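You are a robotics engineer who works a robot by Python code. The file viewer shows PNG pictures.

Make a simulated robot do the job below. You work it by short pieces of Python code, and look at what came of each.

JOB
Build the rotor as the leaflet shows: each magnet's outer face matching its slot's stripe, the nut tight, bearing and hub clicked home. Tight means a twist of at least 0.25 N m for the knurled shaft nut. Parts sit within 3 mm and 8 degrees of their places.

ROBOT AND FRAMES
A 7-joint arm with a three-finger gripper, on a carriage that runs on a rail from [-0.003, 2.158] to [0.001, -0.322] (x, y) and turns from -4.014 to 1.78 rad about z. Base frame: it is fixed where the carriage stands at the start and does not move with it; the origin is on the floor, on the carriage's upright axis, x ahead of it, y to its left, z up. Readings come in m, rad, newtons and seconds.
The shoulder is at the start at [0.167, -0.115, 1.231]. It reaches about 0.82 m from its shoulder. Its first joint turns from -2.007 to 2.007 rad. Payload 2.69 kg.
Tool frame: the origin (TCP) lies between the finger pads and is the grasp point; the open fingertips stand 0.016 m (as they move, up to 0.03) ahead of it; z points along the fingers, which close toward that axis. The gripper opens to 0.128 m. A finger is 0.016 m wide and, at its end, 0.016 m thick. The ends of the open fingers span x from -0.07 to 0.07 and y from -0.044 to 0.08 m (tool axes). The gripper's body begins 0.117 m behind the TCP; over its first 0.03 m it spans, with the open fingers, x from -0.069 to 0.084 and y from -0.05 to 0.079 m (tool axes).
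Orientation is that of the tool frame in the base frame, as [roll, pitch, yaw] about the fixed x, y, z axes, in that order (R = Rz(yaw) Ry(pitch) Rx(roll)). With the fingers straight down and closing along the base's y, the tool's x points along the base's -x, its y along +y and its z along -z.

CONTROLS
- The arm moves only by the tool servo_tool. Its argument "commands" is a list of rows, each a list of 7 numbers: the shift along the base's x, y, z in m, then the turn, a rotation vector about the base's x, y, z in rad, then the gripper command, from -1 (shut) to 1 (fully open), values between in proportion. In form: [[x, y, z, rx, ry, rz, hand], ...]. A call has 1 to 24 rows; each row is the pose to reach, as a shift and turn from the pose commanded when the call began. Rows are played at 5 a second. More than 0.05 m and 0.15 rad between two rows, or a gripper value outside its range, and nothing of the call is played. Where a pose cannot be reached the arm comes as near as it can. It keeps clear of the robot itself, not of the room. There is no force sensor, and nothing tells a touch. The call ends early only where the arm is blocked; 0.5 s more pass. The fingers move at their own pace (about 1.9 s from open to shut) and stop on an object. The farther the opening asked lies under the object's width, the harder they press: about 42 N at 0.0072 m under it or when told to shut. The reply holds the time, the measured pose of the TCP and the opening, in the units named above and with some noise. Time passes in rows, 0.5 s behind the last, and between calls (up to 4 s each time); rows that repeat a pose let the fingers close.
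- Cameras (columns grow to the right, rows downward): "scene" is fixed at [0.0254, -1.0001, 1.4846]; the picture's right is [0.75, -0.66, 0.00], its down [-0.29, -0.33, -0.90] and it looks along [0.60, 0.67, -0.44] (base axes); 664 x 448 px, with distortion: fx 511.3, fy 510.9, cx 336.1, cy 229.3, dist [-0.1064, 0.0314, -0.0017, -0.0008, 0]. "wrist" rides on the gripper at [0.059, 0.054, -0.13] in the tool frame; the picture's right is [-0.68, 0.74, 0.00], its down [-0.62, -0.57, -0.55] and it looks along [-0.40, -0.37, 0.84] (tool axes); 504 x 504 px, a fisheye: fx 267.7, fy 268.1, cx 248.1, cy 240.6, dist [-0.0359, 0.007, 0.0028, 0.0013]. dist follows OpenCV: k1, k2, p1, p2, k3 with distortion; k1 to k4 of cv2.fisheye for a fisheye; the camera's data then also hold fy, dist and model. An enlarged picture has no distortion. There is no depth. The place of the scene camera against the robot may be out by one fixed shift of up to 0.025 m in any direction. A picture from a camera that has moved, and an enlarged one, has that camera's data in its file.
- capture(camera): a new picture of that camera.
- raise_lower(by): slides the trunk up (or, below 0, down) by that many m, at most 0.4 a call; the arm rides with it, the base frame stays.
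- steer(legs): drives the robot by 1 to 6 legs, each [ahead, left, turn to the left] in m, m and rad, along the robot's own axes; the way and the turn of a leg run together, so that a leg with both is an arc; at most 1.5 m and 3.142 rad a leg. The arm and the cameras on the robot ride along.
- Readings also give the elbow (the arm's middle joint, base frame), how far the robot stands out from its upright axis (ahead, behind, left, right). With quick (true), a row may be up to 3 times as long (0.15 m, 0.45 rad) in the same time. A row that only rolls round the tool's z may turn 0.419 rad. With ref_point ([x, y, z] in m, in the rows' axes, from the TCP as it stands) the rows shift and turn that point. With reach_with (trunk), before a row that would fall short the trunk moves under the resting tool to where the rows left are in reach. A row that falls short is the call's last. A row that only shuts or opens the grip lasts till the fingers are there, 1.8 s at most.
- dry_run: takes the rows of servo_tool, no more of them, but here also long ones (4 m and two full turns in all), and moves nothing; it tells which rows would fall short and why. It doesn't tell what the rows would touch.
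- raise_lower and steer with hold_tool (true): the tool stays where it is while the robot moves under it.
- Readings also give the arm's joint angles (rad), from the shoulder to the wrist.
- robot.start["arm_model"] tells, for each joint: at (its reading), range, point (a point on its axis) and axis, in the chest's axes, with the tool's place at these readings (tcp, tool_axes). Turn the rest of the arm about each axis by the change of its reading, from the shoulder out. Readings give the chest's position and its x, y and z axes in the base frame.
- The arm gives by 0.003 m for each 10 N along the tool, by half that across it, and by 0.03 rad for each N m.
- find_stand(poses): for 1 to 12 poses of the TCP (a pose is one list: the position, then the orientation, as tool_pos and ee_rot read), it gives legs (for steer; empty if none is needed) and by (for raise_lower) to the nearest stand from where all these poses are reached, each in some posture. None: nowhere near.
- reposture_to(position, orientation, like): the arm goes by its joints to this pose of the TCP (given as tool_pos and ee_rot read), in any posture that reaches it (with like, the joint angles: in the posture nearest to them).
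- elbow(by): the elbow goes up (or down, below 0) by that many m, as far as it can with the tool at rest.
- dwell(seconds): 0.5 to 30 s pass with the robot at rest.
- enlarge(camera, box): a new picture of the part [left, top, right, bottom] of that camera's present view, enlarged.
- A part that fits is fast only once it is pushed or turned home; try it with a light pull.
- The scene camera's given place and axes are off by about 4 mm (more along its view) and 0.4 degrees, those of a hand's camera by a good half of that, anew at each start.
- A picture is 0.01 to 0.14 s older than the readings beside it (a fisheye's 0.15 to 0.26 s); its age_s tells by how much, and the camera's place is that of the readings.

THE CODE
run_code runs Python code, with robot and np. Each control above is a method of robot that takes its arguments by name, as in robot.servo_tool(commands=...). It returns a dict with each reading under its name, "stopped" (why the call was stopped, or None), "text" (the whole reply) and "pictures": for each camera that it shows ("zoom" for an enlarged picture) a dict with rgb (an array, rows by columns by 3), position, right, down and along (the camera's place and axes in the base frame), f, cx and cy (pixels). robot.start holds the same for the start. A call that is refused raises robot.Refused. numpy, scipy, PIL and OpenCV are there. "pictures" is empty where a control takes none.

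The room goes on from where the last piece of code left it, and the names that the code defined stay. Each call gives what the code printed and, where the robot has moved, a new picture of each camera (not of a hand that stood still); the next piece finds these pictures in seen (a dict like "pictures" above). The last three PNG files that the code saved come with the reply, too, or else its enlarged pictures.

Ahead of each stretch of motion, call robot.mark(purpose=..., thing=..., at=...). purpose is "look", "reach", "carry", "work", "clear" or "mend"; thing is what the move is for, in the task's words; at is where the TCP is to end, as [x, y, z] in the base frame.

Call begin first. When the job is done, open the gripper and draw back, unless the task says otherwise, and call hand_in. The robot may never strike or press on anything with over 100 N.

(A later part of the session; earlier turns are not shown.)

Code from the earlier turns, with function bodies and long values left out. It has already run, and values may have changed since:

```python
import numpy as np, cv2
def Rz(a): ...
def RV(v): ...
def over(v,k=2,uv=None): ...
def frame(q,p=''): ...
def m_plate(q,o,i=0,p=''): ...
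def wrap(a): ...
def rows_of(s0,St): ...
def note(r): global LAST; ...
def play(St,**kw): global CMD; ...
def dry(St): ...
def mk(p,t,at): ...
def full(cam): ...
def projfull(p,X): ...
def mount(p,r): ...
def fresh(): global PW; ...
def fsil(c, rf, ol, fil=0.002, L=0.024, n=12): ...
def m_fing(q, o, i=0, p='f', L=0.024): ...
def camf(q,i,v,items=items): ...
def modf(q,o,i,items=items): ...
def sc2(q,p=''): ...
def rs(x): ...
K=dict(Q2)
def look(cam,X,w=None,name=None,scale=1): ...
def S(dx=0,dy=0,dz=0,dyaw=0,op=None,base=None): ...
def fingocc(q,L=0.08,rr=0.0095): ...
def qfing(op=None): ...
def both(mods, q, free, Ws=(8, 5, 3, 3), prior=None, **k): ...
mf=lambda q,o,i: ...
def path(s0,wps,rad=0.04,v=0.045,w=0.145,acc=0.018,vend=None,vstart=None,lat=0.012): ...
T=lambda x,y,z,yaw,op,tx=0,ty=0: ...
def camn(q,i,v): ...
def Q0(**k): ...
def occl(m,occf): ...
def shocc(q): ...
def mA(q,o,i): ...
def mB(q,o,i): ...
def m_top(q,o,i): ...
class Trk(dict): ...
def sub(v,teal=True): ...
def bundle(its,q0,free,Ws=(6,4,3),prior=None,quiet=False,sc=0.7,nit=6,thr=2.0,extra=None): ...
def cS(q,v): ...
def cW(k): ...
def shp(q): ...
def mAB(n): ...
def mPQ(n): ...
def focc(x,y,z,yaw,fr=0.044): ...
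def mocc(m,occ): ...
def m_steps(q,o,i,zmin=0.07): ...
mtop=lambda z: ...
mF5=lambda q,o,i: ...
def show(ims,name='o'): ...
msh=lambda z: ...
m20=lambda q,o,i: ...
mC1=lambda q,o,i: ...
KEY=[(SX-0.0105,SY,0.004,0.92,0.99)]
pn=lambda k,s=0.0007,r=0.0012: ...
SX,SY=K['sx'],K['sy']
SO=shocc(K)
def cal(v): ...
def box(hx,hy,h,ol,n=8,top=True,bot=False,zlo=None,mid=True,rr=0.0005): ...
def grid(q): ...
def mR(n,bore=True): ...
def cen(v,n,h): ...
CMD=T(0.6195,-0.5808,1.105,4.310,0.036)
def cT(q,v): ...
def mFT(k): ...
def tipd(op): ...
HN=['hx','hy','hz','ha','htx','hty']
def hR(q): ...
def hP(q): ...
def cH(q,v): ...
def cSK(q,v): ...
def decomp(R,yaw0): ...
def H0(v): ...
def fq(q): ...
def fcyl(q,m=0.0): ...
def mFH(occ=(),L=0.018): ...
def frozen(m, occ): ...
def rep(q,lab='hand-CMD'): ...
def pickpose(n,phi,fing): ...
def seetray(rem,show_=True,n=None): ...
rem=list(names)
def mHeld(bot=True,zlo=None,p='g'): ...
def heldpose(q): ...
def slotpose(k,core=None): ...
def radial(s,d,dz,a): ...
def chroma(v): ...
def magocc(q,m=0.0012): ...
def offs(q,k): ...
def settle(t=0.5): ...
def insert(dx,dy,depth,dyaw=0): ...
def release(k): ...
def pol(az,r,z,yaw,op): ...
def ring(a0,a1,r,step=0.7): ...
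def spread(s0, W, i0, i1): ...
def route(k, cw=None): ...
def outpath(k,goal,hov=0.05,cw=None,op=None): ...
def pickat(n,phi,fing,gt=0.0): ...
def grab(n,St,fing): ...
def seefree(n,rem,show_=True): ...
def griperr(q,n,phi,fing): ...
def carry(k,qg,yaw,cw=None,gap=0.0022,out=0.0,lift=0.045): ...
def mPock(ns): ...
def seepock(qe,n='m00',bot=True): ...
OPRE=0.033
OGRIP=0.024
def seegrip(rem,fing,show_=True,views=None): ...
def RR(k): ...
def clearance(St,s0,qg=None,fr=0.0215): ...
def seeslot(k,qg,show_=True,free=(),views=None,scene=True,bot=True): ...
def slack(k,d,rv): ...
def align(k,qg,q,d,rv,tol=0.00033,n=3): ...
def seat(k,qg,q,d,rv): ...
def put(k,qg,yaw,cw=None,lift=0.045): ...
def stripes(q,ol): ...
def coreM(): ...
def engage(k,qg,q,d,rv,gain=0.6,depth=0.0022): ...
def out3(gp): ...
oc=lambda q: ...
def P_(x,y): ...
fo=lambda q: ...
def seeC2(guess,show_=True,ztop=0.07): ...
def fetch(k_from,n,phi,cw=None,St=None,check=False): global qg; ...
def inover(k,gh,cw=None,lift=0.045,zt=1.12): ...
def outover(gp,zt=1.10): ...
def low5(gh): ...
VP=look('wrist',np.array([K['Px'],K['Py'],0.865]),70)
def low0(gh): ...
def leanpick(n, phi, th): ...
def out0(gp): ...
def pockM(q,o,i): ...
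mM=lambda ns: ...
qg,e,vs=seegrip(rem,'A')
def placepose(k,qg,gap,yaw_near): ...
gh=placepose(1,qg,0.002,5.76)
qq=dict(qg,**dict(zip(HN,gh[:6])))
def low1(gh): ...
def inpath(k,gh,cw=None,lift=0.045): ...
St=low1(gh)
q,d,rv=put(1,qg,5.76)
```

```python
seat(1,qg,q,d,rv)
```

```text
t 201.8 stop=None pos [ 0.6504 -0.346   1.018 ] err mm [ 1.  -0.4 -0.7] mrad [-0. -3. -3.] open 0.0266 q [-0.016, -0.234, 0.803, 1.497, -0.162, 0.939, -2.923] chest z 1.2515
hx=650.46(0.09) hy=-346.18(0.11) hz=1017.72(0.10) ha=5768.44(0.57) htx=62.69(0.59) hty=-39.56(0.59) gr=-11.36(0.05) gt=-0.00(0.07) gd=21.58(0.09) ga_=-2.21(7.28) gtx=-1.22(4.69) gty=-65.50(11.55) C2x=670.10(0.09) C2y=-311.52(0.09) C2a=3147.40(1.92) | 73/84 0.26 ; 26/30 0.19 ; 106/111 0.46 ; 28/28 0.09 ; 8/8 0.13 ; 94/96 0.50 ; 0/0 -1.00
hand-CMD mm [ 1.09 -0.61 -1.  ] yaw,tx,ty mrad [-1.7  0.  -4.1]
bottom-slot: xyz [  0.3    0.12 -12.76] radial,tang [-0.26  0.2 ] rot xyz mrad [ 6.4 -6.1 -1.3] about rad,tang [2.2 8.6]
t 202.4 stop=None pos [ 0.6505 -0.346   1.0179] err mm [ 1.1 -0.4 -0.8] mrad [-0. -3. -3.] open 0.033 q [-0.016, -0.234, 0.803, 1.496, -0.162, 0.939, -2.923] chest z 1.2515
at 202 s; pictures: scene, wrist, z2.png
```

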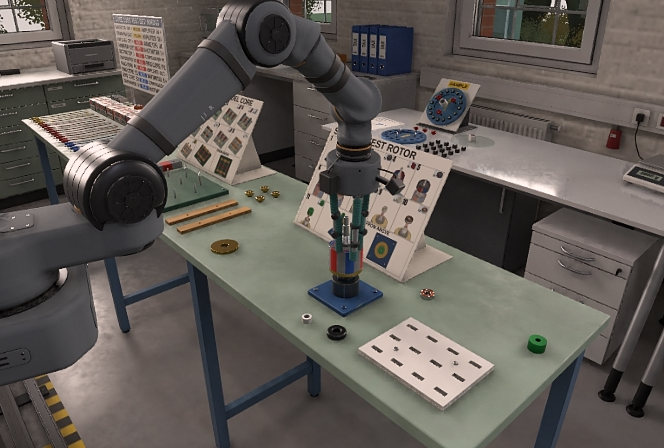

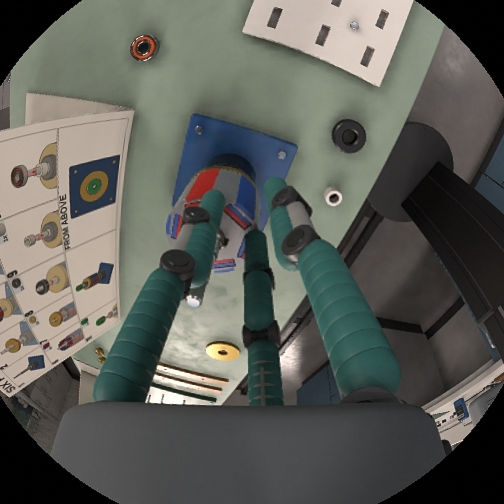

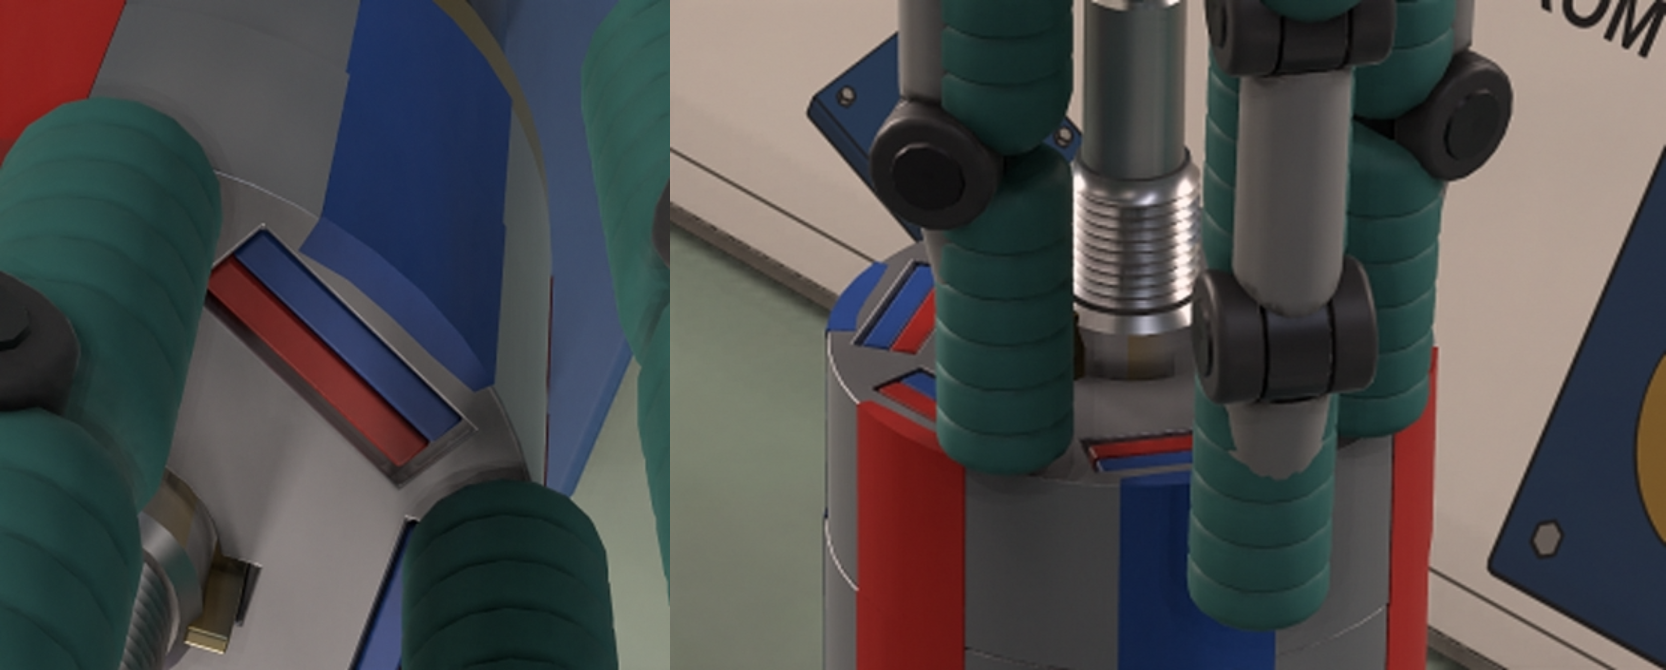

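```python
XP=np.array([K['Px'],K['Py'],0.865])
s=look('scene',XP,50);w=look('wrist',XP,50)
I=[(sub(s),mPQ('P'),cSK)]
qq=bundle(I,dict(K),['Px','Py','Pa'],(5,3,3));show([over(I[0][0],1.4),w.rgb,VP.rgb],'z1')
gP=T(K['Px']-0.0005,K['Py']+0.0003,0.8897,5.77,0.083)
z=CMD[2]+0.010
W=[T(SX-0.036,SY-0.046,z,CMD[3],OPRE,CMD[4]*0.8,CMD[5]*0.8),T(SX-0.075,SY-0.015,z,5.70,OPRE,0.02,-0.01),T(gP[0],gP[1]-0.12,0.985,5.75,0.083),S(dz=0.045,base=gP),gP]
St=path(CMD,W,rad=[0.012,0.03,0.04,0.025],vstart=(0.012,0.01),vend=(0.012,0.018),tail=0.0008,lat=0.02)
print(np.round(St,3),clearance(St,CMD),dry(St))
```

```text
Px=585.62(0.06) Py=61.23(0.07) Pa=-1589.24(13.04) | 149/156 0.42
[[ 0.644 -0.35   1.022  5.77   0.058 -0.033  0.033]
 [ 0.632 -0.353  1.028  5.763  0.048 -0.027  0.033]
 [ 0.616 -0.342  1.029  5.737  0.036 -0.02   0.033]
 [ 0.598 -0.319  1.027  5.708  0.022 -0.011  0.035]
 [ 0.594 -0.281  1.021  5.708  0.017 -0.008  0.041]
 [ 0.592 -0.238  1.014  5.716  0.013 -0.007  0.049]
 [ 0.59  -0.195  1.007  5.724  0.01  -0.005  0.057]
 [ 0.589 -0.153  1.     5.732  0.007 -0.004  0.065]
 [ 0.587 -0.11   0.993  5.74   0.004 -0.002  0.073]
 [ 0.586 -0.068  0.985  5.748  0.001 -0.001  0.08 ]
 [ 0.585 -0.027  0.972  5.755  0.    -0.     0.083]
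 [ 0.585  0.013  0.955  5.762  0.     0.     0.083]
 [ 0.585  0.045  0.941  5.767  0.     0.     0.083]
 [ 0.585  0.06   0.921  5.77   0.     0.     0.083]
 [ 0.585  0.061  0.905  5.77   0.     0.     0.083]
 [ 0.585  0.061  0.895  5.77   0.     0.     0.083]
 [ 0.585  0.061  0.891  5.77   0.     0.     0.083]
 [ 0.585  0.061  0.89   5.77   0.     0.     0.083]] (12.9, 4.3) every row is in reach
at 202 s; pictures: scene, wrist, z1.png
```

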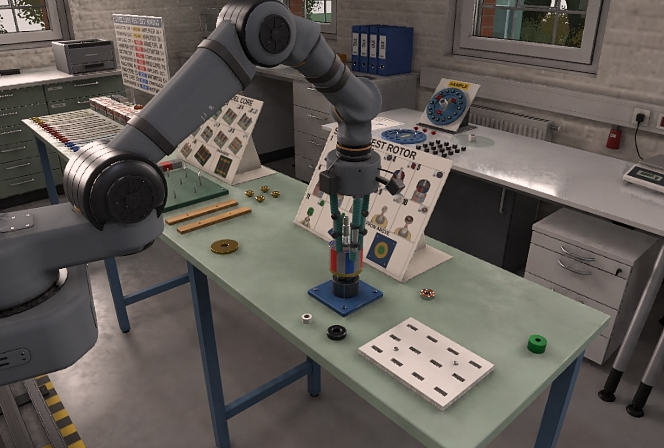

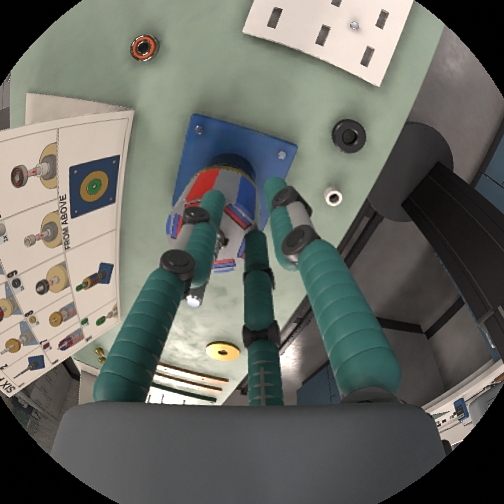

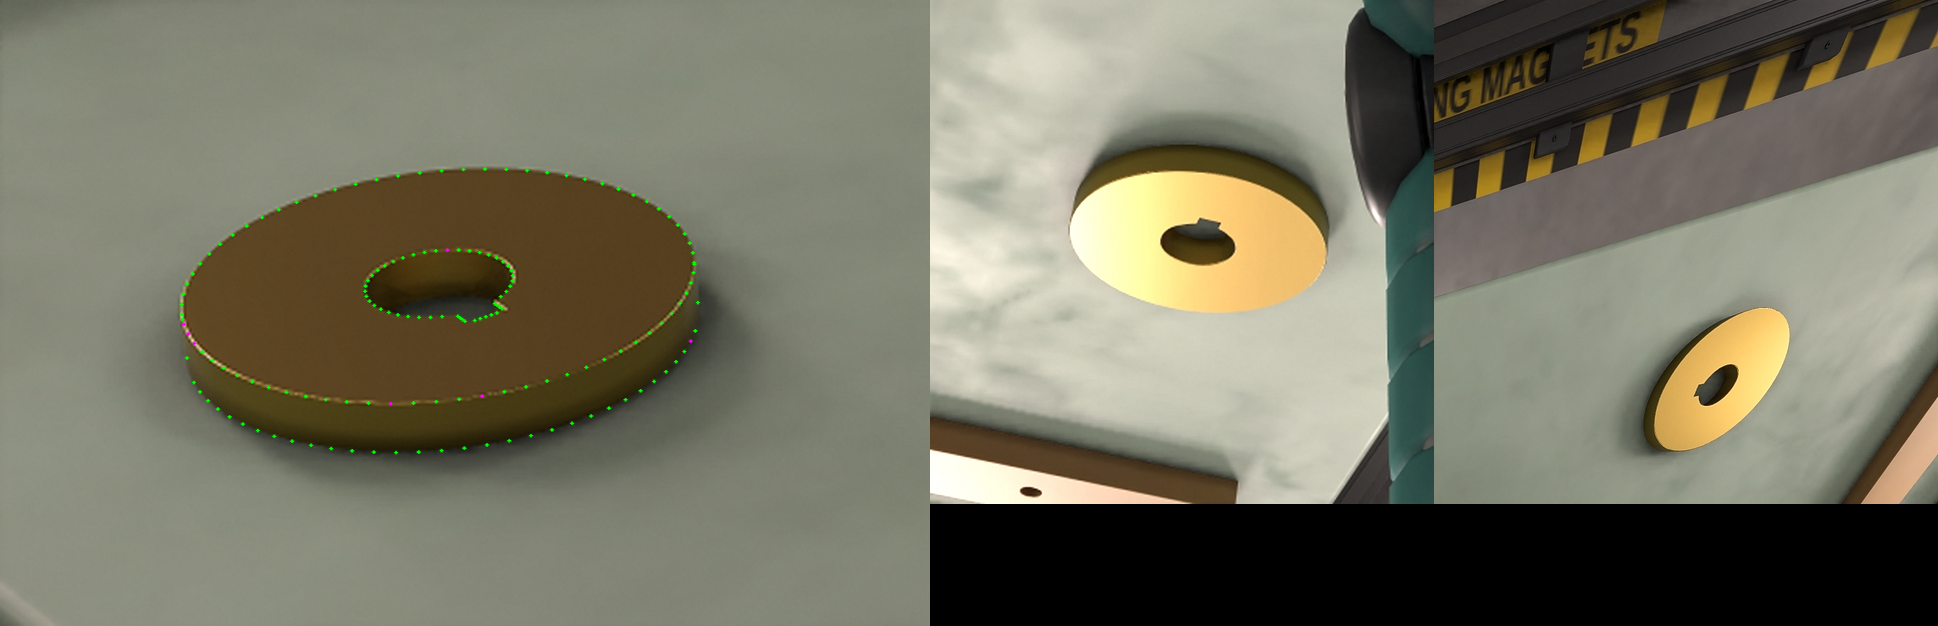

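```python
mk('reach','second brass end plate',gP);play(St);settle()
def seeP(show_=True):
    w=look('wrist',XP,150);s=look('scene',XP+[0,0,0.008],70)
    q,pr_=H0(w)
    fo=lambda q:fcyl(q,-0.0012)+[(q['Px'],q['Py'],0.035,0.85,0.8654)]
    I=[(sub(w),frozen(mPQ('P'),lambda q:fcyl(q,0.0005)),cH),(sub(s),frozen(mPQ('P'),lambda q:fcyl(q,0.0005)),cSK),(sub(s,False),frozen(mFH(),fo),cSK)]
    q=bundle(I,q,HN+['Px','Py','Pa'],(8,5,3,3),prior=pr_);e=rep(q)
    print('tips above table',(q['hz']-q['td']-K['tz'])*1e3,'plate-hand',(q['Px']-q['hx'])*1e3,(q['Py']-q['hy'])*1e3)
    if show_: show([over(I[0][0],1.3),over(I[2][0],1.5)],'z1')
    return q
q=seeP()
```

```text
t 206.3 stop=None pos [0.5871 0.0604 0.8894] err mm [ 2.1 -1.1 -0.3] mrad [1. 1. 0.] open 0.0825 q [-0.717, -0.213, 1.401, 0.738, -0.319, 1.176, -2.26] chest z 1.2515
t 206.8 stop=None pos [0.5873 0.0606 0.8897] err mm [ 2.3 -0.9  0. ] mrad [ 3. -0.  0.] open 0.0825 q [-0.717, -0.215, 1.401, 0.74, -0.319, 1.175, -2.26] chest z 1.2515
hx=586.55(0.07) hy=60.57(0.13) hz=889.83(0.09) ha=5771.38(0.55) htx=2.33(0.58) hty=0.31(0.58) Px=585.62(0.08) Py=61.22(0.10) Pa=-1581.58(13.98) | 137/147 0.25 ; 88/89 0.40 ; 126/130 0.45
hand-CMD mm [ 1.55 -0.88  0.13] yaw,tx,ty mrad [1.4 2.3 0.3]
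tips above table 3.0494789470408845 plate-hand -0.933380428311148 0.6532526661192015
at 207 s; pictures: scene, wrist, z1.png
```

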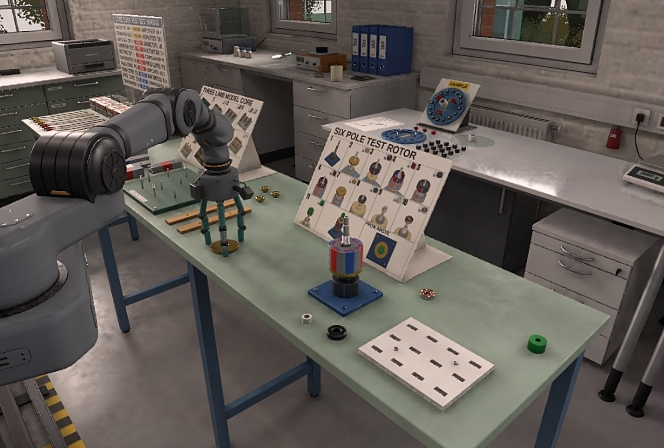

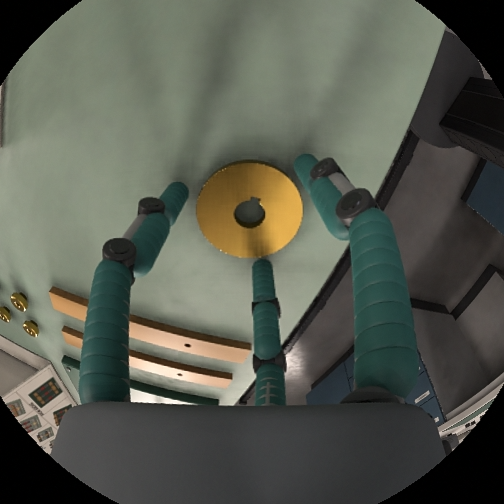

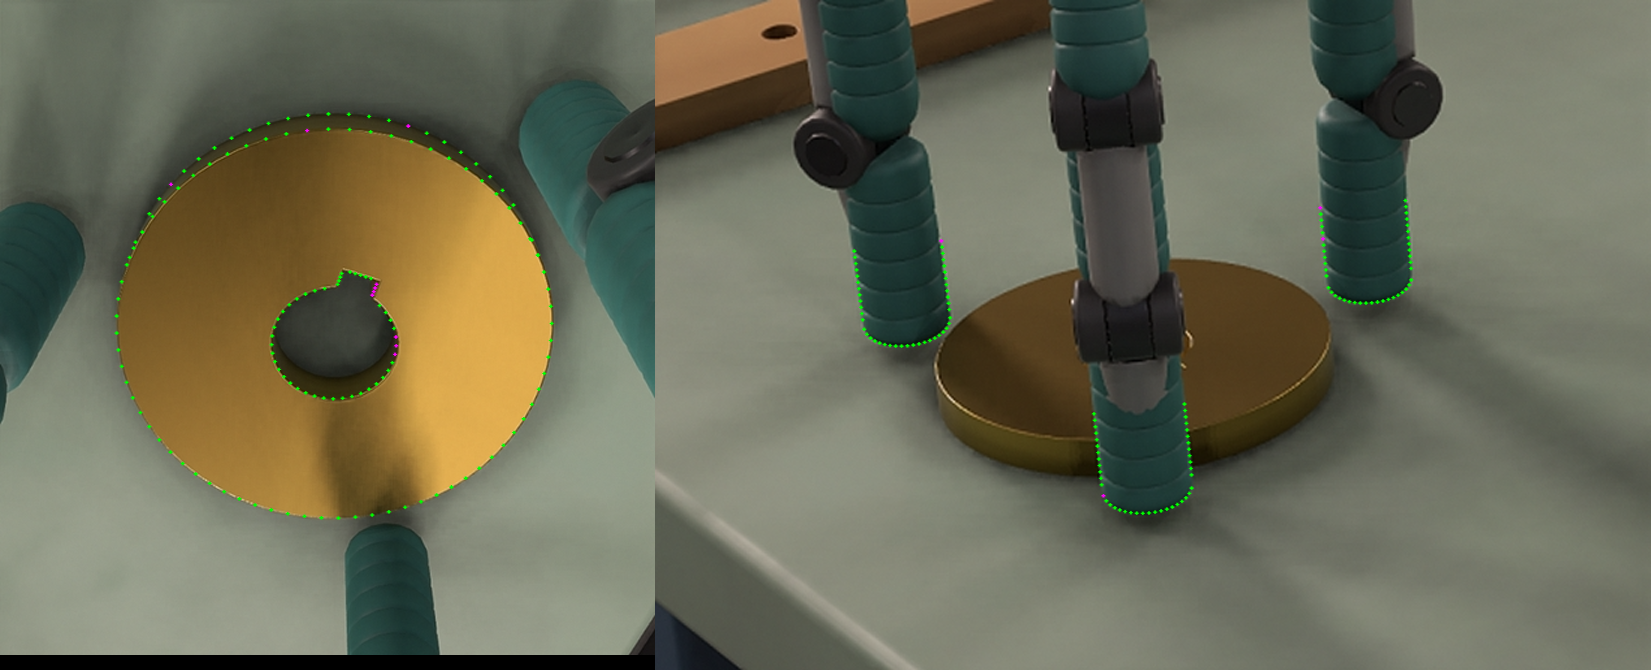

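```python
K.update({k:q[k] for k in('Px','Py','Pa')})
play([S(op=0.065)]);fresh();q=seeP()
wz=look('wrist',np.array([q['Px'],q['Py']-0.004,0.8654]),48)
I=[(sub(wz),mPQ('P'),cH)];q2=bundle(I,q,['Px','Py','Pa'],(10,6,4,3));show([over(I[0][0],1.4),wz.rgb],'z2')
```

```text
t 208.0 stop=None pos [0.5871 0.0607 0.8899] err mm [ 2.1 -0.8  0.2] mrad [ 3. -0.  0.] open 0.0715 q [-0.716, -0.215, 1.4, 0.74, -0.318, 1.175, -2.262] chest z 1.2515
hx=586.41(0.08) hy=60.79(0.14) hz=889.97(0.11) ha=5771.53(0.56) htx=2.47(0.58) hty=0.62(0.59) Px=586.52(0.08) Py=60.83(0.11) Pa=-1596.40(14.27) | 116/124 0.26 ; 75/76 0.41 ; 110/115 0.36
hand-CMD mm [ 1.41 -0.66  0.27] yaw,tx,ty mrad [1.5 2.5 0.6]
tips above table 1.831060234791404 plate-hand 0.11425929908770449 0.03554847245015175
Px=586.53(0.04) Py=60.88(0.04) Pa=-1589.87(7.03) | 36/48 0.45
at 208 s; pictures: scene, wrist, z1.png, z2.png
```

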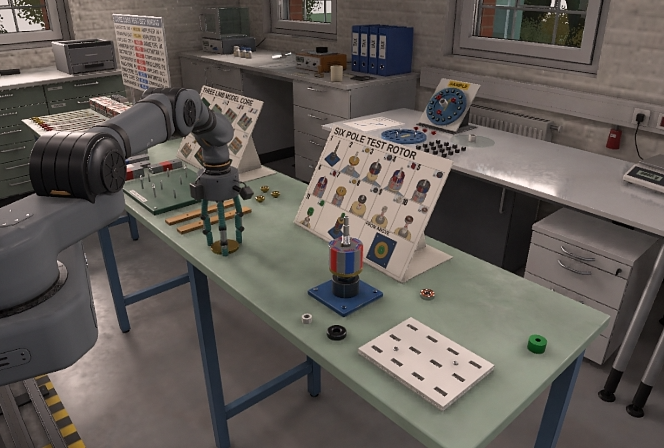

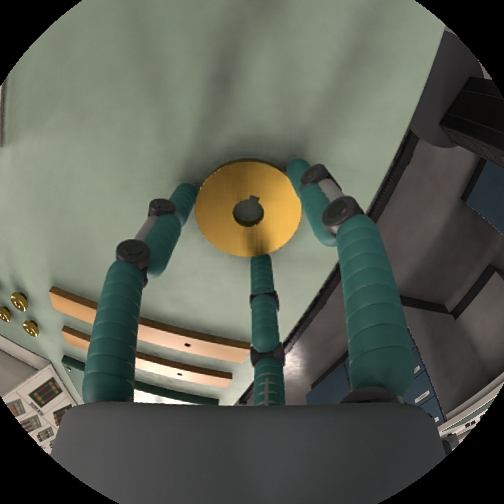

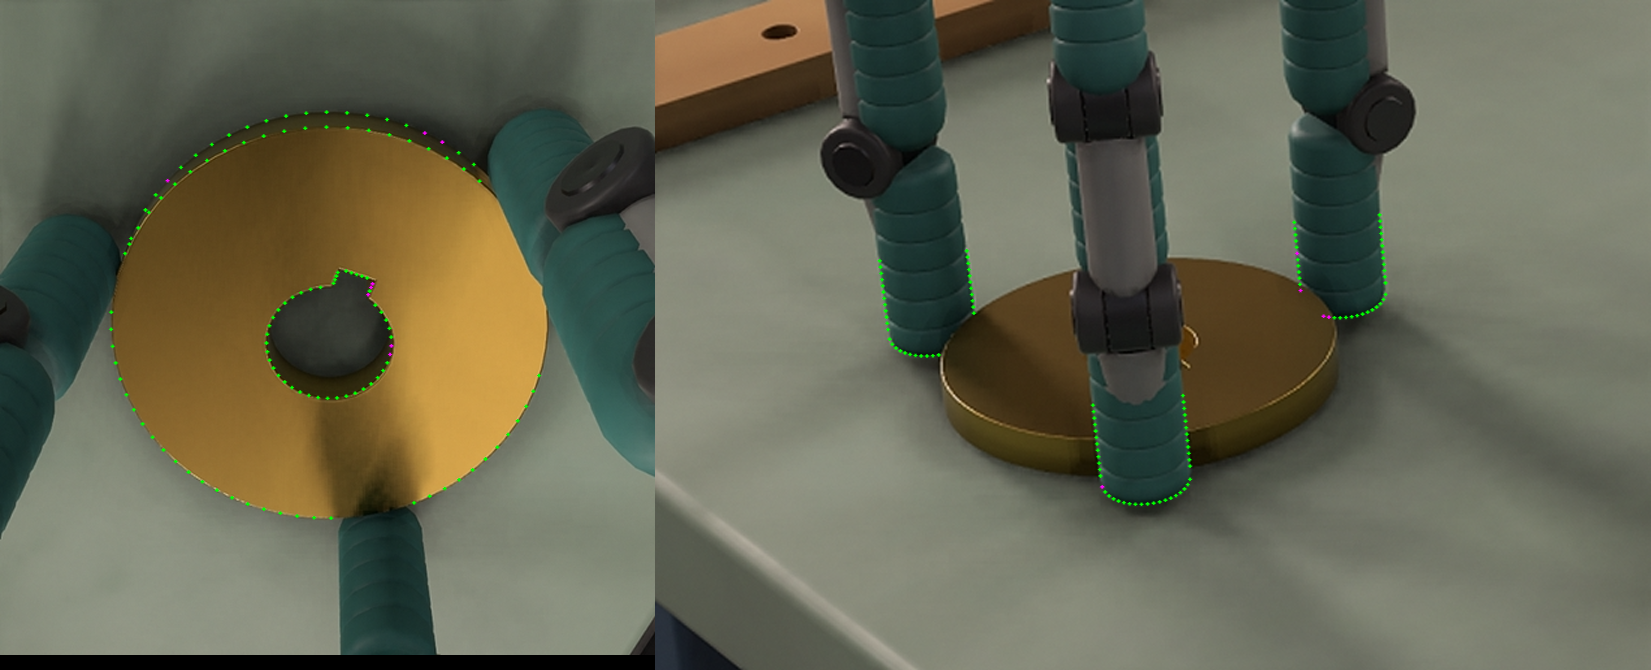

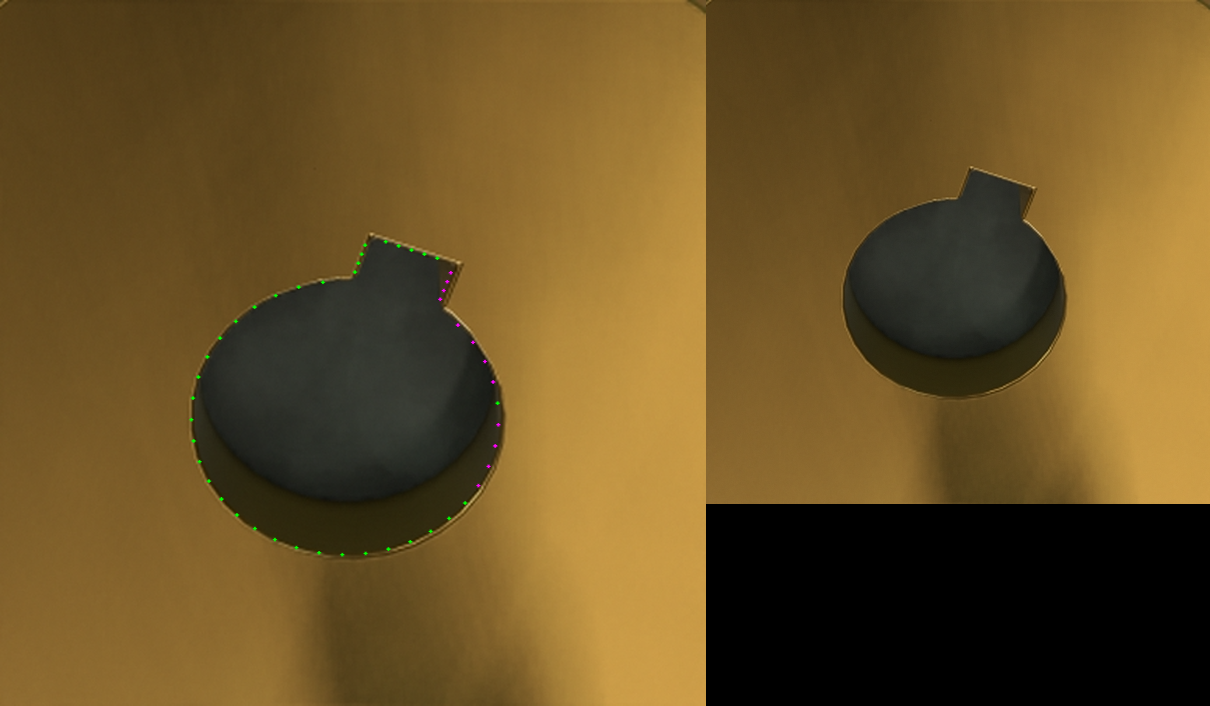

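```python
rel=Rz(-q['ha'])@(np.array([q['Px'],q['Py'],K['tz']])-hP(q));rela=wrap(-1.596-q['ha']);print(rel*1e3,rela)
yawf=CMD[3]+wrap(3.146-rela-CMD[3]);print(yawf)
Pf=np.array([SX,SY,1.014])-Rz(yawf)@rel-np.array([0.0008,-0.0004,-0.0002])
gS=T(*Pf,yawf+0.002,0.065)
W=[S(dz=0.05),T(Pf[0]-0.02,Pf[1]+0.10,1.118,0,0.065),T(Pf[0],Pf[1],1.118,gS[3],0.065),gS]
W=spread(CMD,W,0,2)
St=path(CMD,W,rad=[0.025,0.05,0.02],vstart=(0.012,0.008),vend=(0.012,0.045),tail=0.0008,lat=0.02)
print(len(St),dry(St))
for x in St: print(round((np.hypot(x[0]-SX,x[1]-SY))*1e3,1),round((x[2]+rel[2]-1.0498)*1e3,1),end=' | ')
```

```text
[  0.0822   0.0869 -32.3683] -1.0843398502179458
4.230339850217946
21 every row is in reach
382.2 -184.1 | 382.1 -163.3 | 371.2 -137.4 | 343.9 -118.0 | 310.2 -96.5 | 276.5 -75.1 | 242.9 -53.6 | 209.2 -32.1 | 175.6 -10.7 | 141.9 10.8 | 106.8 27.2 | 69.2 35.1 | 32.4 35.8 | 9.1 33.3 | 1.0 17.8 | 1.0 3.7 | 1.0 -8.0 | 1.0 -19.8 | 1.0 -30.1 | 1.0 -34.2 | 1.0 -35.6 |
at 208 s; pictures: scene, wrist
```

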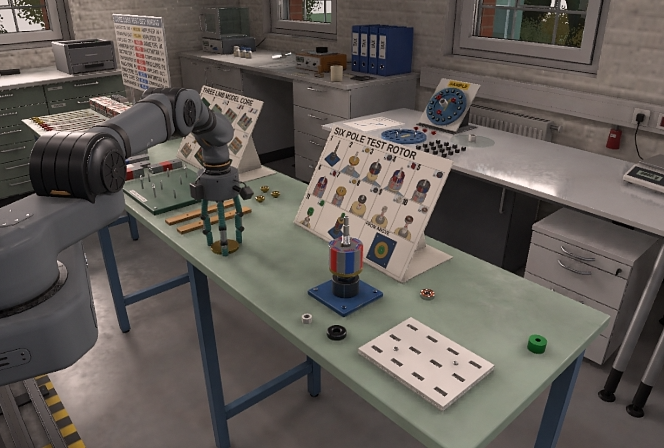

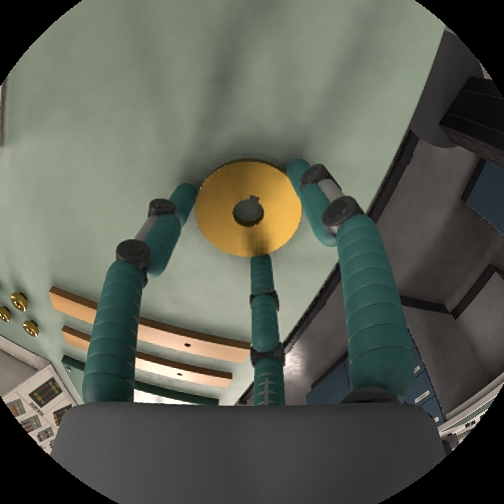

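```python
W=[S(dz=0.05),T(Pf[0]-0.02,Pf[1]+0.10,1.12,0,0.065),T(Pf[0],Pf[1],1.122,gS[3],0.065),gS]
W=spread(CMD,W,0,2)
St=path(CMD,W,rad=[0.025,0.05,0.018],vstart=(0.012,0.008),vend=(0.012,0.055),tail=0.0008,lat=0.016);print(len(St),dry(St))
mk('carry','second brass end plate',T(Pf[0],Pf[1],0.9851-rel[2],gS[3],0.065));play(St);settle()
def seeP2(guess,show_=True,ztop=0.085):
    X=np.array([SX,SY,guess]);w=look('wrist',X,150);w2=look('wrist',[SX,SY,K['C2z']],200);s=look('scene',X-[0,0,0.008],84)
    q,pr_=H0(w);q.update(P2x=q['hx'],P2y=q['hy'],P2z=q['hz']+rel[2]+K['ph'],P2a=q['ha']+rela,P2tx=0,P2ty=0)
    c2=lambda q:[(q['P2x'],q['P2y'],0.0358,q['P2z']-K['ph'],q['P2z']-0.0005)]
    m2=lambda q,o,i:m_plate(shp(q),o,i,'P2')
    I=[(sub(w),frozen(m2,lambda q:fcyl(q,0.0005)+SO),cH),(sub(s),frozen(m2,lambda q:fcyl(q,0.0005)+SO),cSK),(sub(s,False),frozen(mFH(),lambda q:fcyl(q,-0.0012)+c2(q)+SO),cSK),
       (sub(w2),frozen(coreM(),lambda q:fcyl(q,0.0005)+SO+KEY+c2(q)),cH),(sub(w),frozen(mtop(ztop),lambda q:fcyl(q,0)+c2(q)),cH),(sub(s),frozen(mtop(ztop),lambda q:fcyl(q,0)+c2(q)),cSK)]
    C=['P2x','P2y','P2z','P2a','P2tx','P2ty']
    q=bundle(I,q,HN+C,(10,7,5,3,3),prior={**pr_,'P2tx':(0,0.02),'P2ty':(0,0.02),'P2a':(q['P2a'],0.02)});rep(q)
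    R,t=frame(q,'P2');b=t-R[:,2]*K['ph'];print('bottom-shaft mm',((b-[SX,SY,K['C2z']])*1e3).round(2),'key mrad',round(wrap(q['P2a']-K['sa'])*1e3,1),'by hand',round(wrap(q['ha']+rela-K['sa'])*1e3,1),'slip mm',round((b[2]-q['hz']-rel[2])*1e3,2))
    if show_: show([over(I[0][0],1.3),over(I[4][0],1.1),over(I[1][0],1.2)],'z1')
    return q,b
q,b=seeP2(1.022)
```

```text
22 every row is in reach
t 212.7 stop=None pos [ 0.671  -0.3107  1.0467] err mm [ 1.5 -0.1  0.1] mrad [-2.  4. -6.] open 0.0715 q [-0.328, 0.066, 0.846, 1.264, -0.339, 1.216, -1.396] chest z 1.2519
t 213.2 stop=None pos [ 0.671  -0.3106  1.0469] err mm [1.5 0.  0.3] mrad [-4.  5. -6.] open 0.0715 q [-0.328, 0.066, 0.846, 1.264, -0.339, 1.216, -1.398] chest z 1.2519
hx=670.39(0.07) hy=-310.27(0.05) hz=1046.12(0.10) ha=4227.89(0.56) htx=-3.28(0.54) hty=4.69(0.58) P2x=670.26(0.08) P2y=-310.35(0.07) P2z=1021.35(0.08) P2a=3144.42(7.83) P2tx=-5.15(2.66) P2ty=3.71(2.78) | 88/116 0.36 ; 100/102 0.51 ; 102/103 0.40 ; 61/62 0.33 ; 88/96 0.22 ; 81/81 0.24
hand-CMD mm [ 0.92  0.35 -0.45] yaw,tx,ty mrad [-4.4 -3.3  4.7]
bottom-shaft mm [-0.07  0.75 28.52] key mrad -1.0 by hand -1.9 slip mm -0.14
at 213 s; pictures: scene, wrist, z1.png
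```

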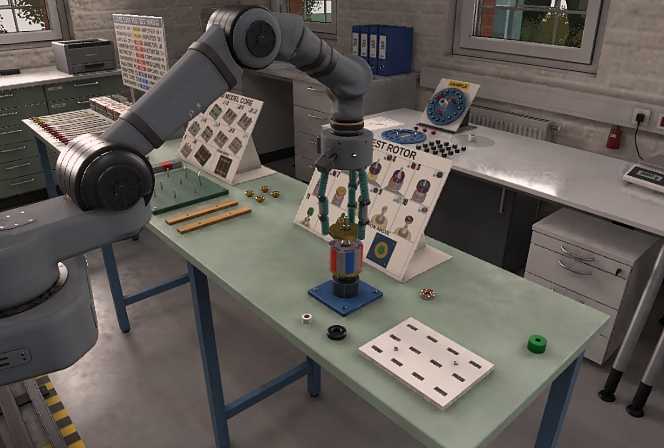

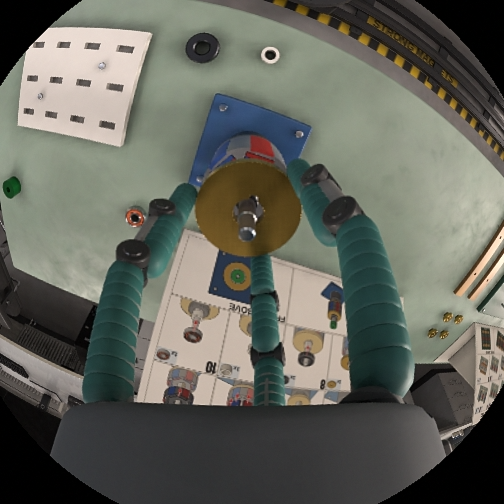

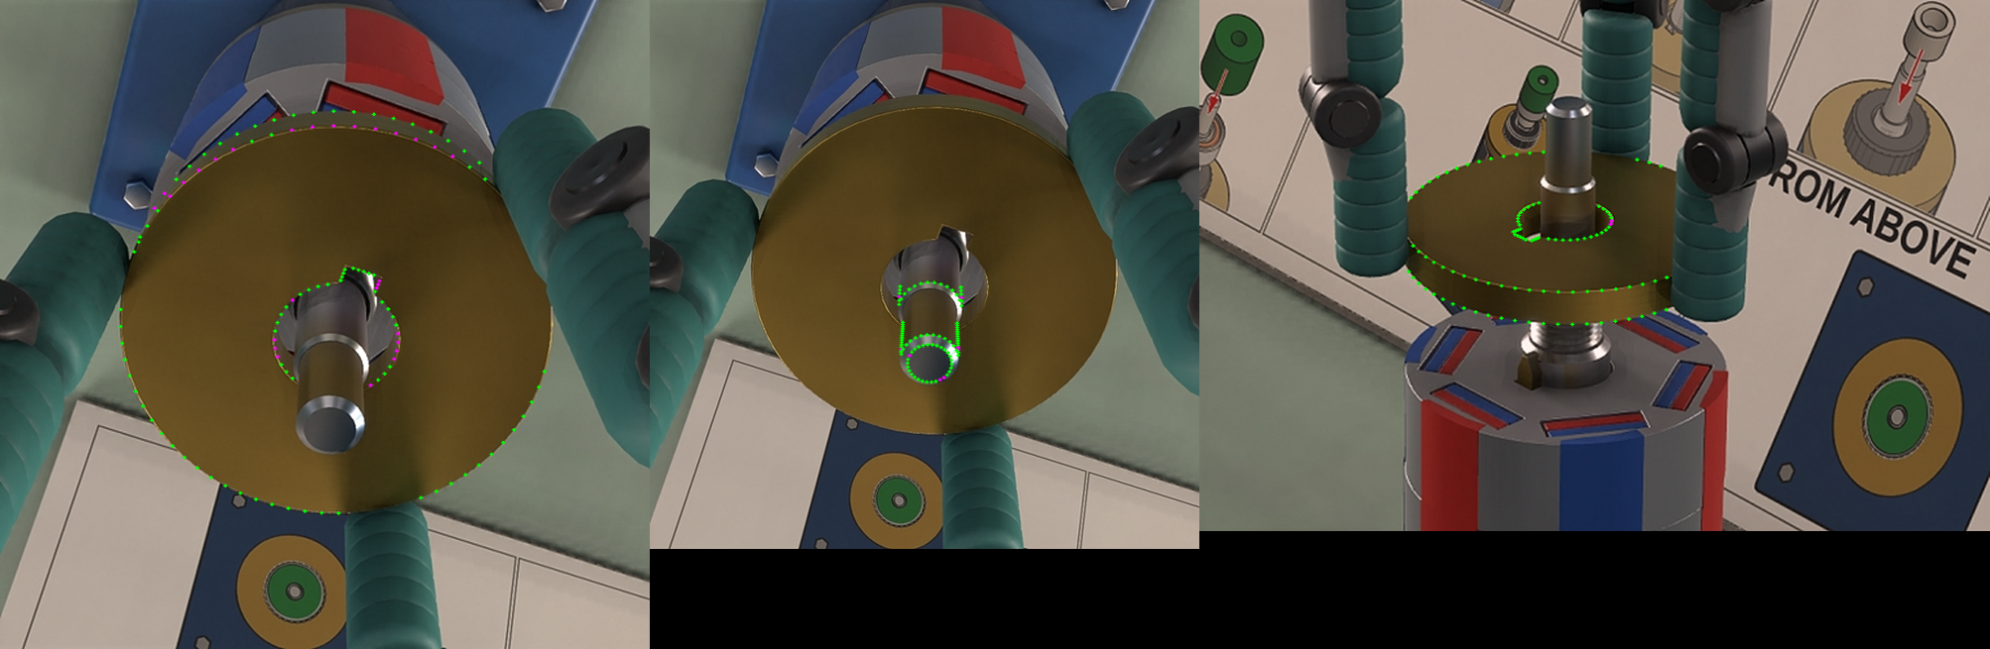

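```python
D=b[2]-K['C2z']+0.0004
play([S(0,-0.0007,-D*f,0.002) for f in(0.18,0.42,0.62,0.76,0.87,0.95,1)]);fresh()
q,b=seeP2(0.994)
```

```text
t 214.9 stop=None pos [ 0.6711 -0.3108  1.0181] err mm [1.6 0.5 0.4] mrad [-2.  4. -8.] open 0.0715 q [-0.33, 0.07, 0.895, 1.29, -0.309, 1.126, -1.37] chest z 1.2519
hx=670.68(0.07) hy=-311.38(0.05) hz=1018.41(0.10) ha=4227.70(0.57) htx=-2.56(0.54) hty=3.66(0.57) P2x=670.55(0.09) P2y=-311.43(0.08) P2z=993.62(0.09) P2a=3142.29(7.17) P2tx=-5.20(2.76) P2ty=5.09(3.26) | 83/107 0.39 ; 83/95 0.53 ; 99/101 0.49 ; 48/53 0.45 ; 78/90 0.29 ; 40/41 0.09
hand-CMD mm [ 1.22 -0.06  0.76] yaw,tx,ty mrad [-6.6 -2.6  3.7]
bottom-shaft mm [ 0.21 -0.33  0.78] key mrad -3.1 by hand -2.1 slip mm -0.16
at 215 s; pictures: scene, wrist, z1.png
```

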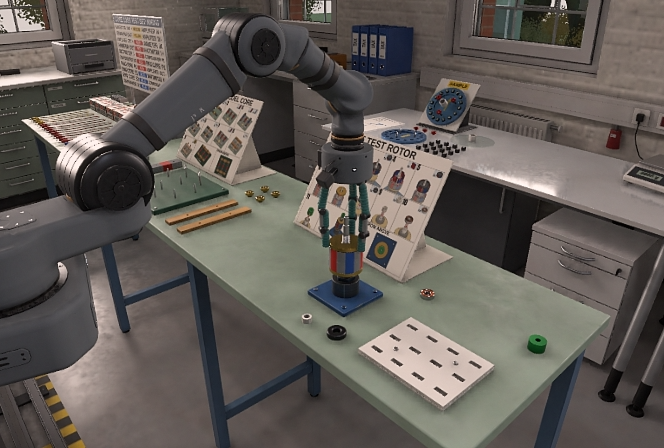

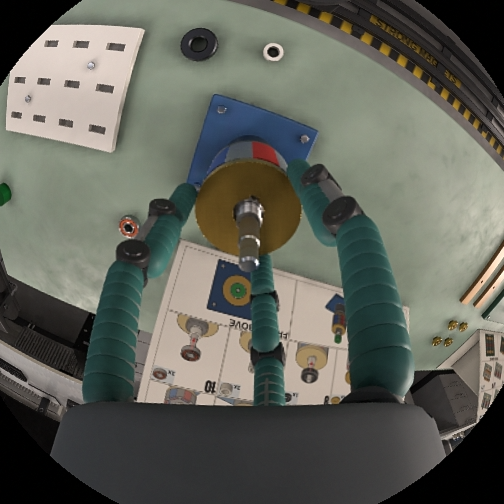

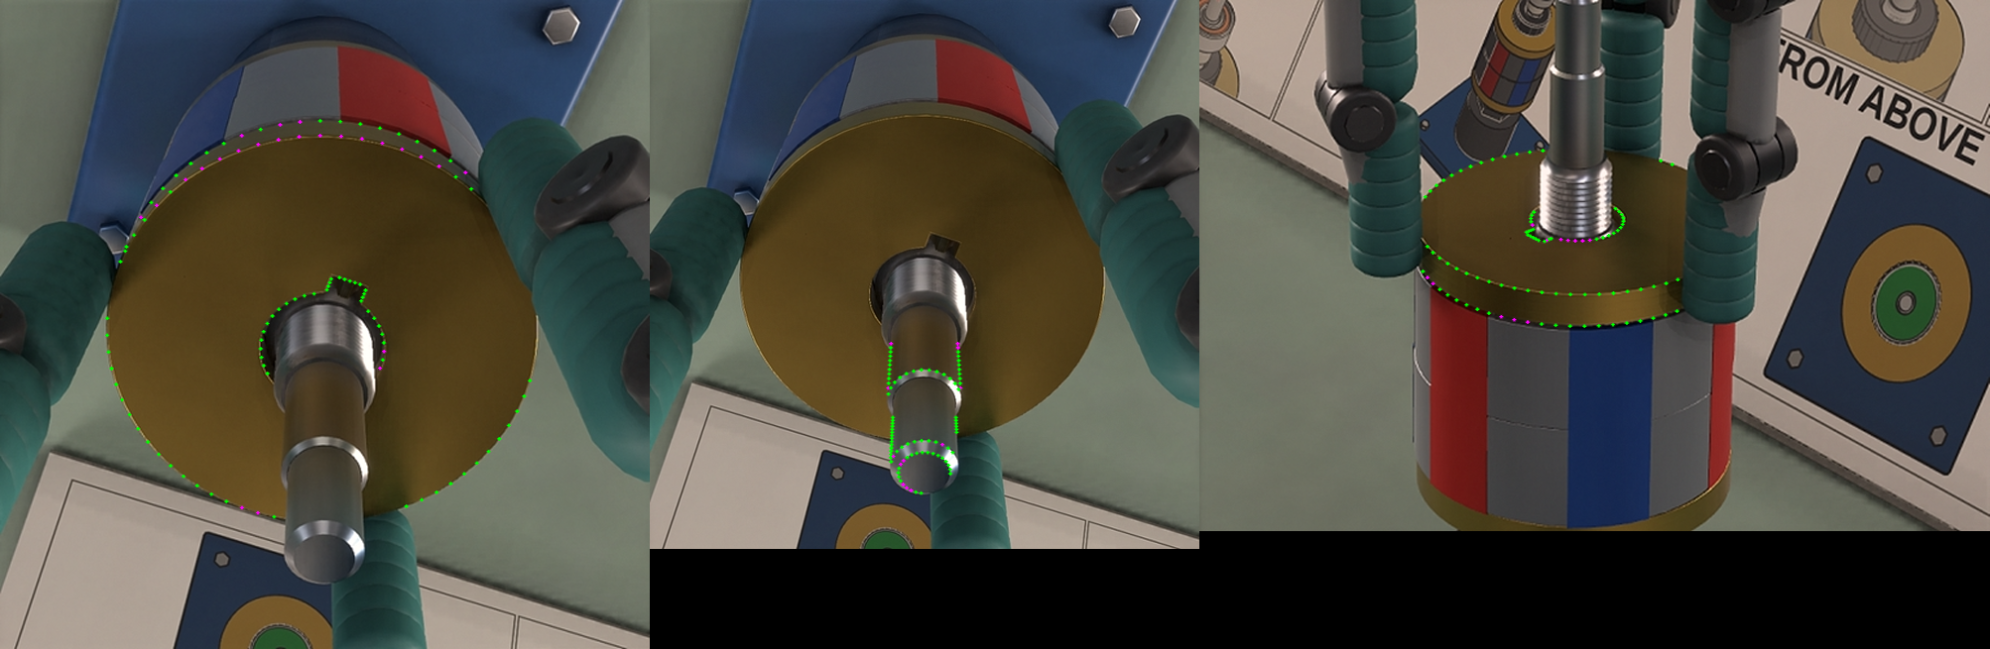

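```python
mk('clear','second brass end plate',CMD)
play([S(dz=-0.0007),S(dz=-0.0007,op=0.082)]);fresh()
s=look('scene',np.array([SX,SY,0.99]),60);s2=look('scene',np.array([SX,SY,1.004]),24);sn=look('scene',np.array([K['NUx'],K['NUy'],0.865]),36)
wn=look('wrist',np.array([K['NUx'],K['NUy'],0.865]),50)
show([s.rgb,s2.rgb,sn.rgb],'z1')
r=robot.enlarge(camera='wrist',box=[150,240,400,410]);show([wn.rgb,np.rot90(r['pictures']['zoom']['rgb'],2).copy()],'z2')
qq=dict(K,P2x=SX,P2y=SY,P2z=0.993,P2a=3.146,P2tx=0,P2ty=0);qh,pr_=H0(wn)
I=[(sub(s),frozen(lambda q,o,i:m_plate(shp(q),o,i,'P2'),fcyl(qh,0.001)+SO),cSK)]
qq=bundle(I,qq,['P2x','P2y','P2z'],(5,3,3),prior={'P2x':(SX,0.0003),'P2y':(SY,0.0003)})
```

```text
t 215.6 stop=None pos [ 0.6706 -0.3103  1.0175] err mm [1.1 1.  0.5] mrad [-0.  2. -2.] open 0.0823 q [-0.33, 0.07, 0.894, 1.3, -0.302, 1.112, -1.372] chest z 1.2519
P2x=670.49(0.11) P2y=-311.31(0.12) P2z=993.11(0.09) | 103/109 0.69
at 216 s; pictures: scene, wrist, z1.png, z2.png
```

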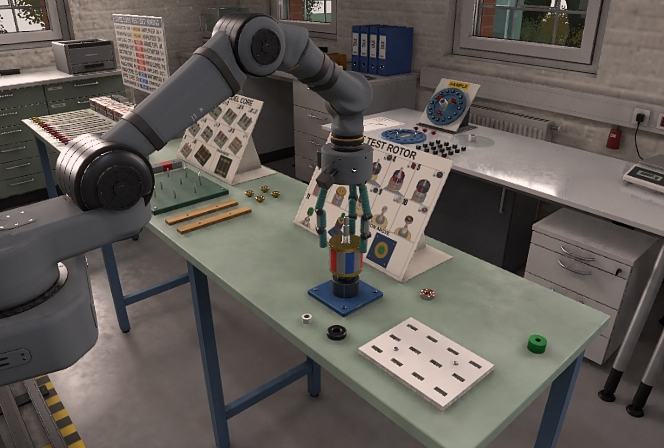

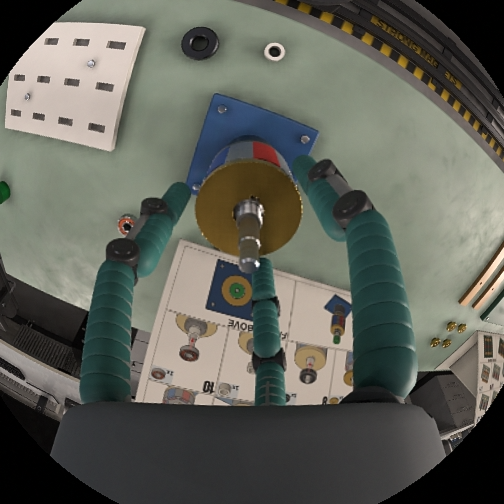

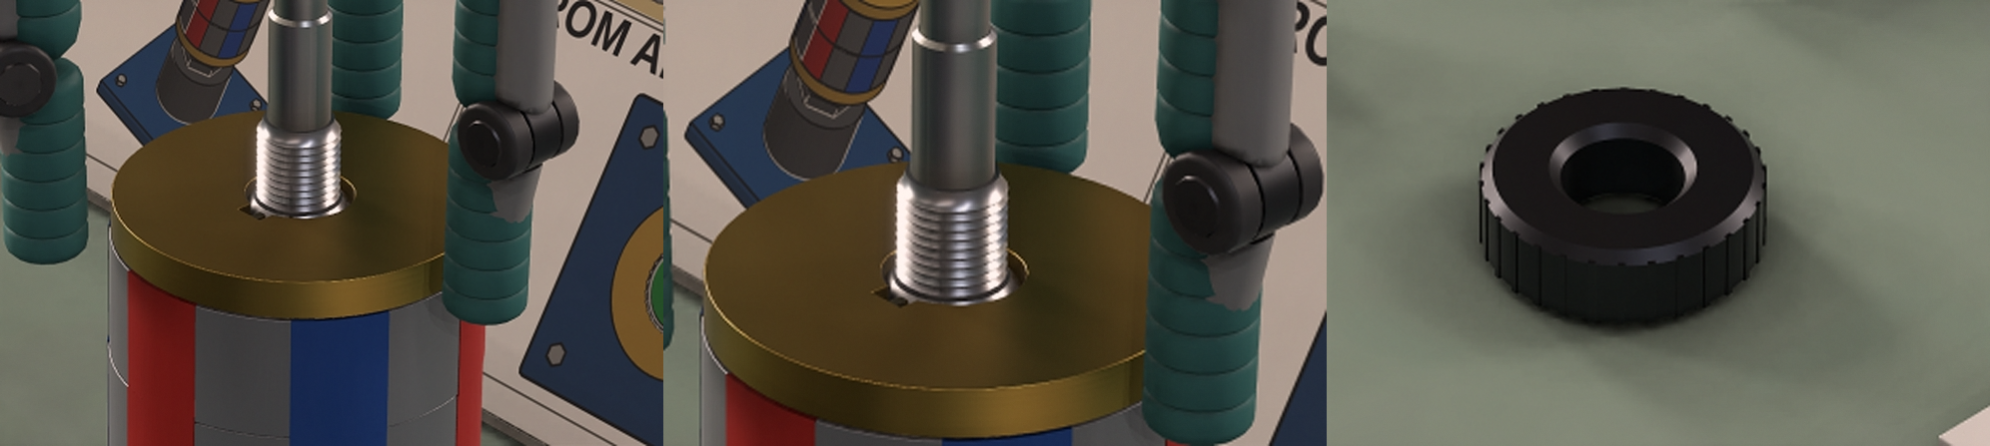

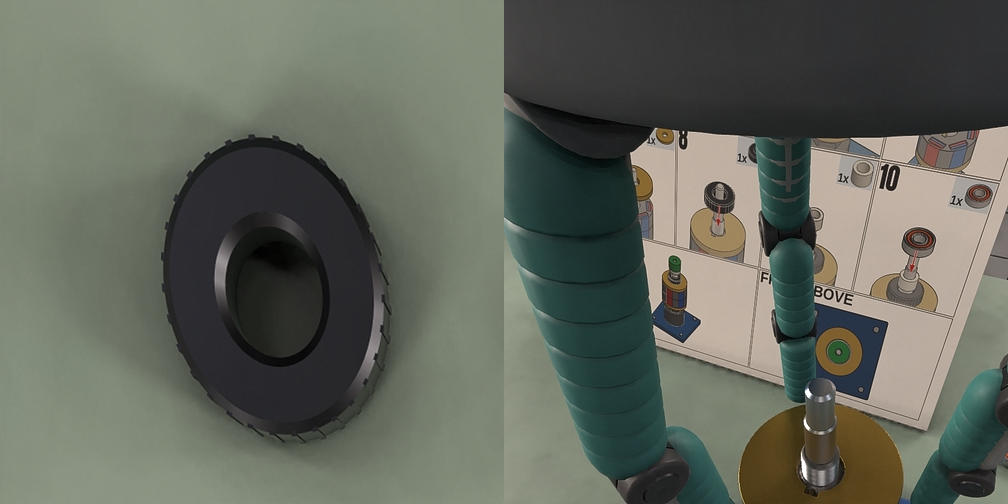

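```python
K['P2z']=0.9931;K['P2x']=qq['P2x'];K['P2y']=qq['P2y'];K['P2a']=3.146
def clr(St,s0,ztop=0.9931,extra=()):
    L=np.vstack([s0,St]);tt=np.linspace(0,len(L)-1,len(L)*8);P=np.stack([np.interp(tt,np.arange(len(L)),L[:,j]) for j in range(7)],1);c1=c3=1
    for s in P:
        q=dict(K,**dict(zip(HN,s[:6])),fr=s[6]/2+0.008,td=tipd(s[6]))
        for (x,y,r,z0,z1) in fcyl(q,0):
            for (X,Y,R,Z0,Z1) in SO+list(extra): c1=min(c1,max(z0-Z1,Z0-z1,np.hypot(x-X,y-Y)-r-R))
            c3=min(c3,max(z0-ztop,np.hypot(x-SX,y-SY)-r-0.036))
    return float(round(c1*1e3,1)),float(round(c3*1e3,1))
I=[(sub(sn),mR('NU'),cSK)];qn=bundle(I,dict(K),['NUx','NUy'],(5,3,3))
gN=T(qn['NUx']-0.0006,qn['NUy']+0.0004,0.8919,5.25,0.048)
W=[S(dz=0.020),T(SX-0.006,SY-0.062,1.038,CMD[3]+0.08,0.076),T(gN[0]+0.02,gN[1]+0.002,0.99,4.95,0.048),S(dz=0.035,base=gN),gN]
St=path(CMD,W,rad=[0.012,0.03,0.035,0.02],vstart=(0.012,0.012),vend=(0.012,0.018),tail=0.0008,lat=0.02)
print(np.round(St,3),clr(St,CMD),dry(St))
```

```text
NUx=562.36(0.04) NUy=-403.54(0.04) | 129/162 0.37
[[ 0.669 -0.311  1.025  4.234  0.     0.     0.082]
 [ 0.669 -0.317  1.036  4.241  0.     0.     0.081]
 [ 0.667 -0.337  1.037  4.268  0.     0.     0.079]
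 [ 0.66  -0.365  1.035  4.339  0.     0.     0.075]
 [ 0.644 -0.38   1.026  4.467  0.     0.     0.069]
 [ 0.626 -0.386  1.016  4.607  0.     0.     0.063]
 [ 0.608 -0.392  1.005  4.747  0.     0.     0.057]
 [ 0.591 -0.398  0.992  4.887  0.     0.     0.052]
 [ 0.577 -0.401  0.972  5.026  0.     0.     0.049]
 [ 0.57  -0.402  0.952  5.132  0.     0.     0.048]
 [ 0.563 -0.403  0.925  5.232  0.     0.     0.048]
 [ 0.562 -0.403  0.907  5.25   0.     0.     0.048]
 [ 0.562 -0.403  0.897  5.25   0.     0.     0.048]
 [ 0.562 -0.403  0.893  5.25   0.     0.     0.048]
 [ 0.562 -0.403  0.892  5.25   0.     0.     0.048]] (12.7, -2.5) every row is in reach
at 216 s; pictures: scene, wrist
```

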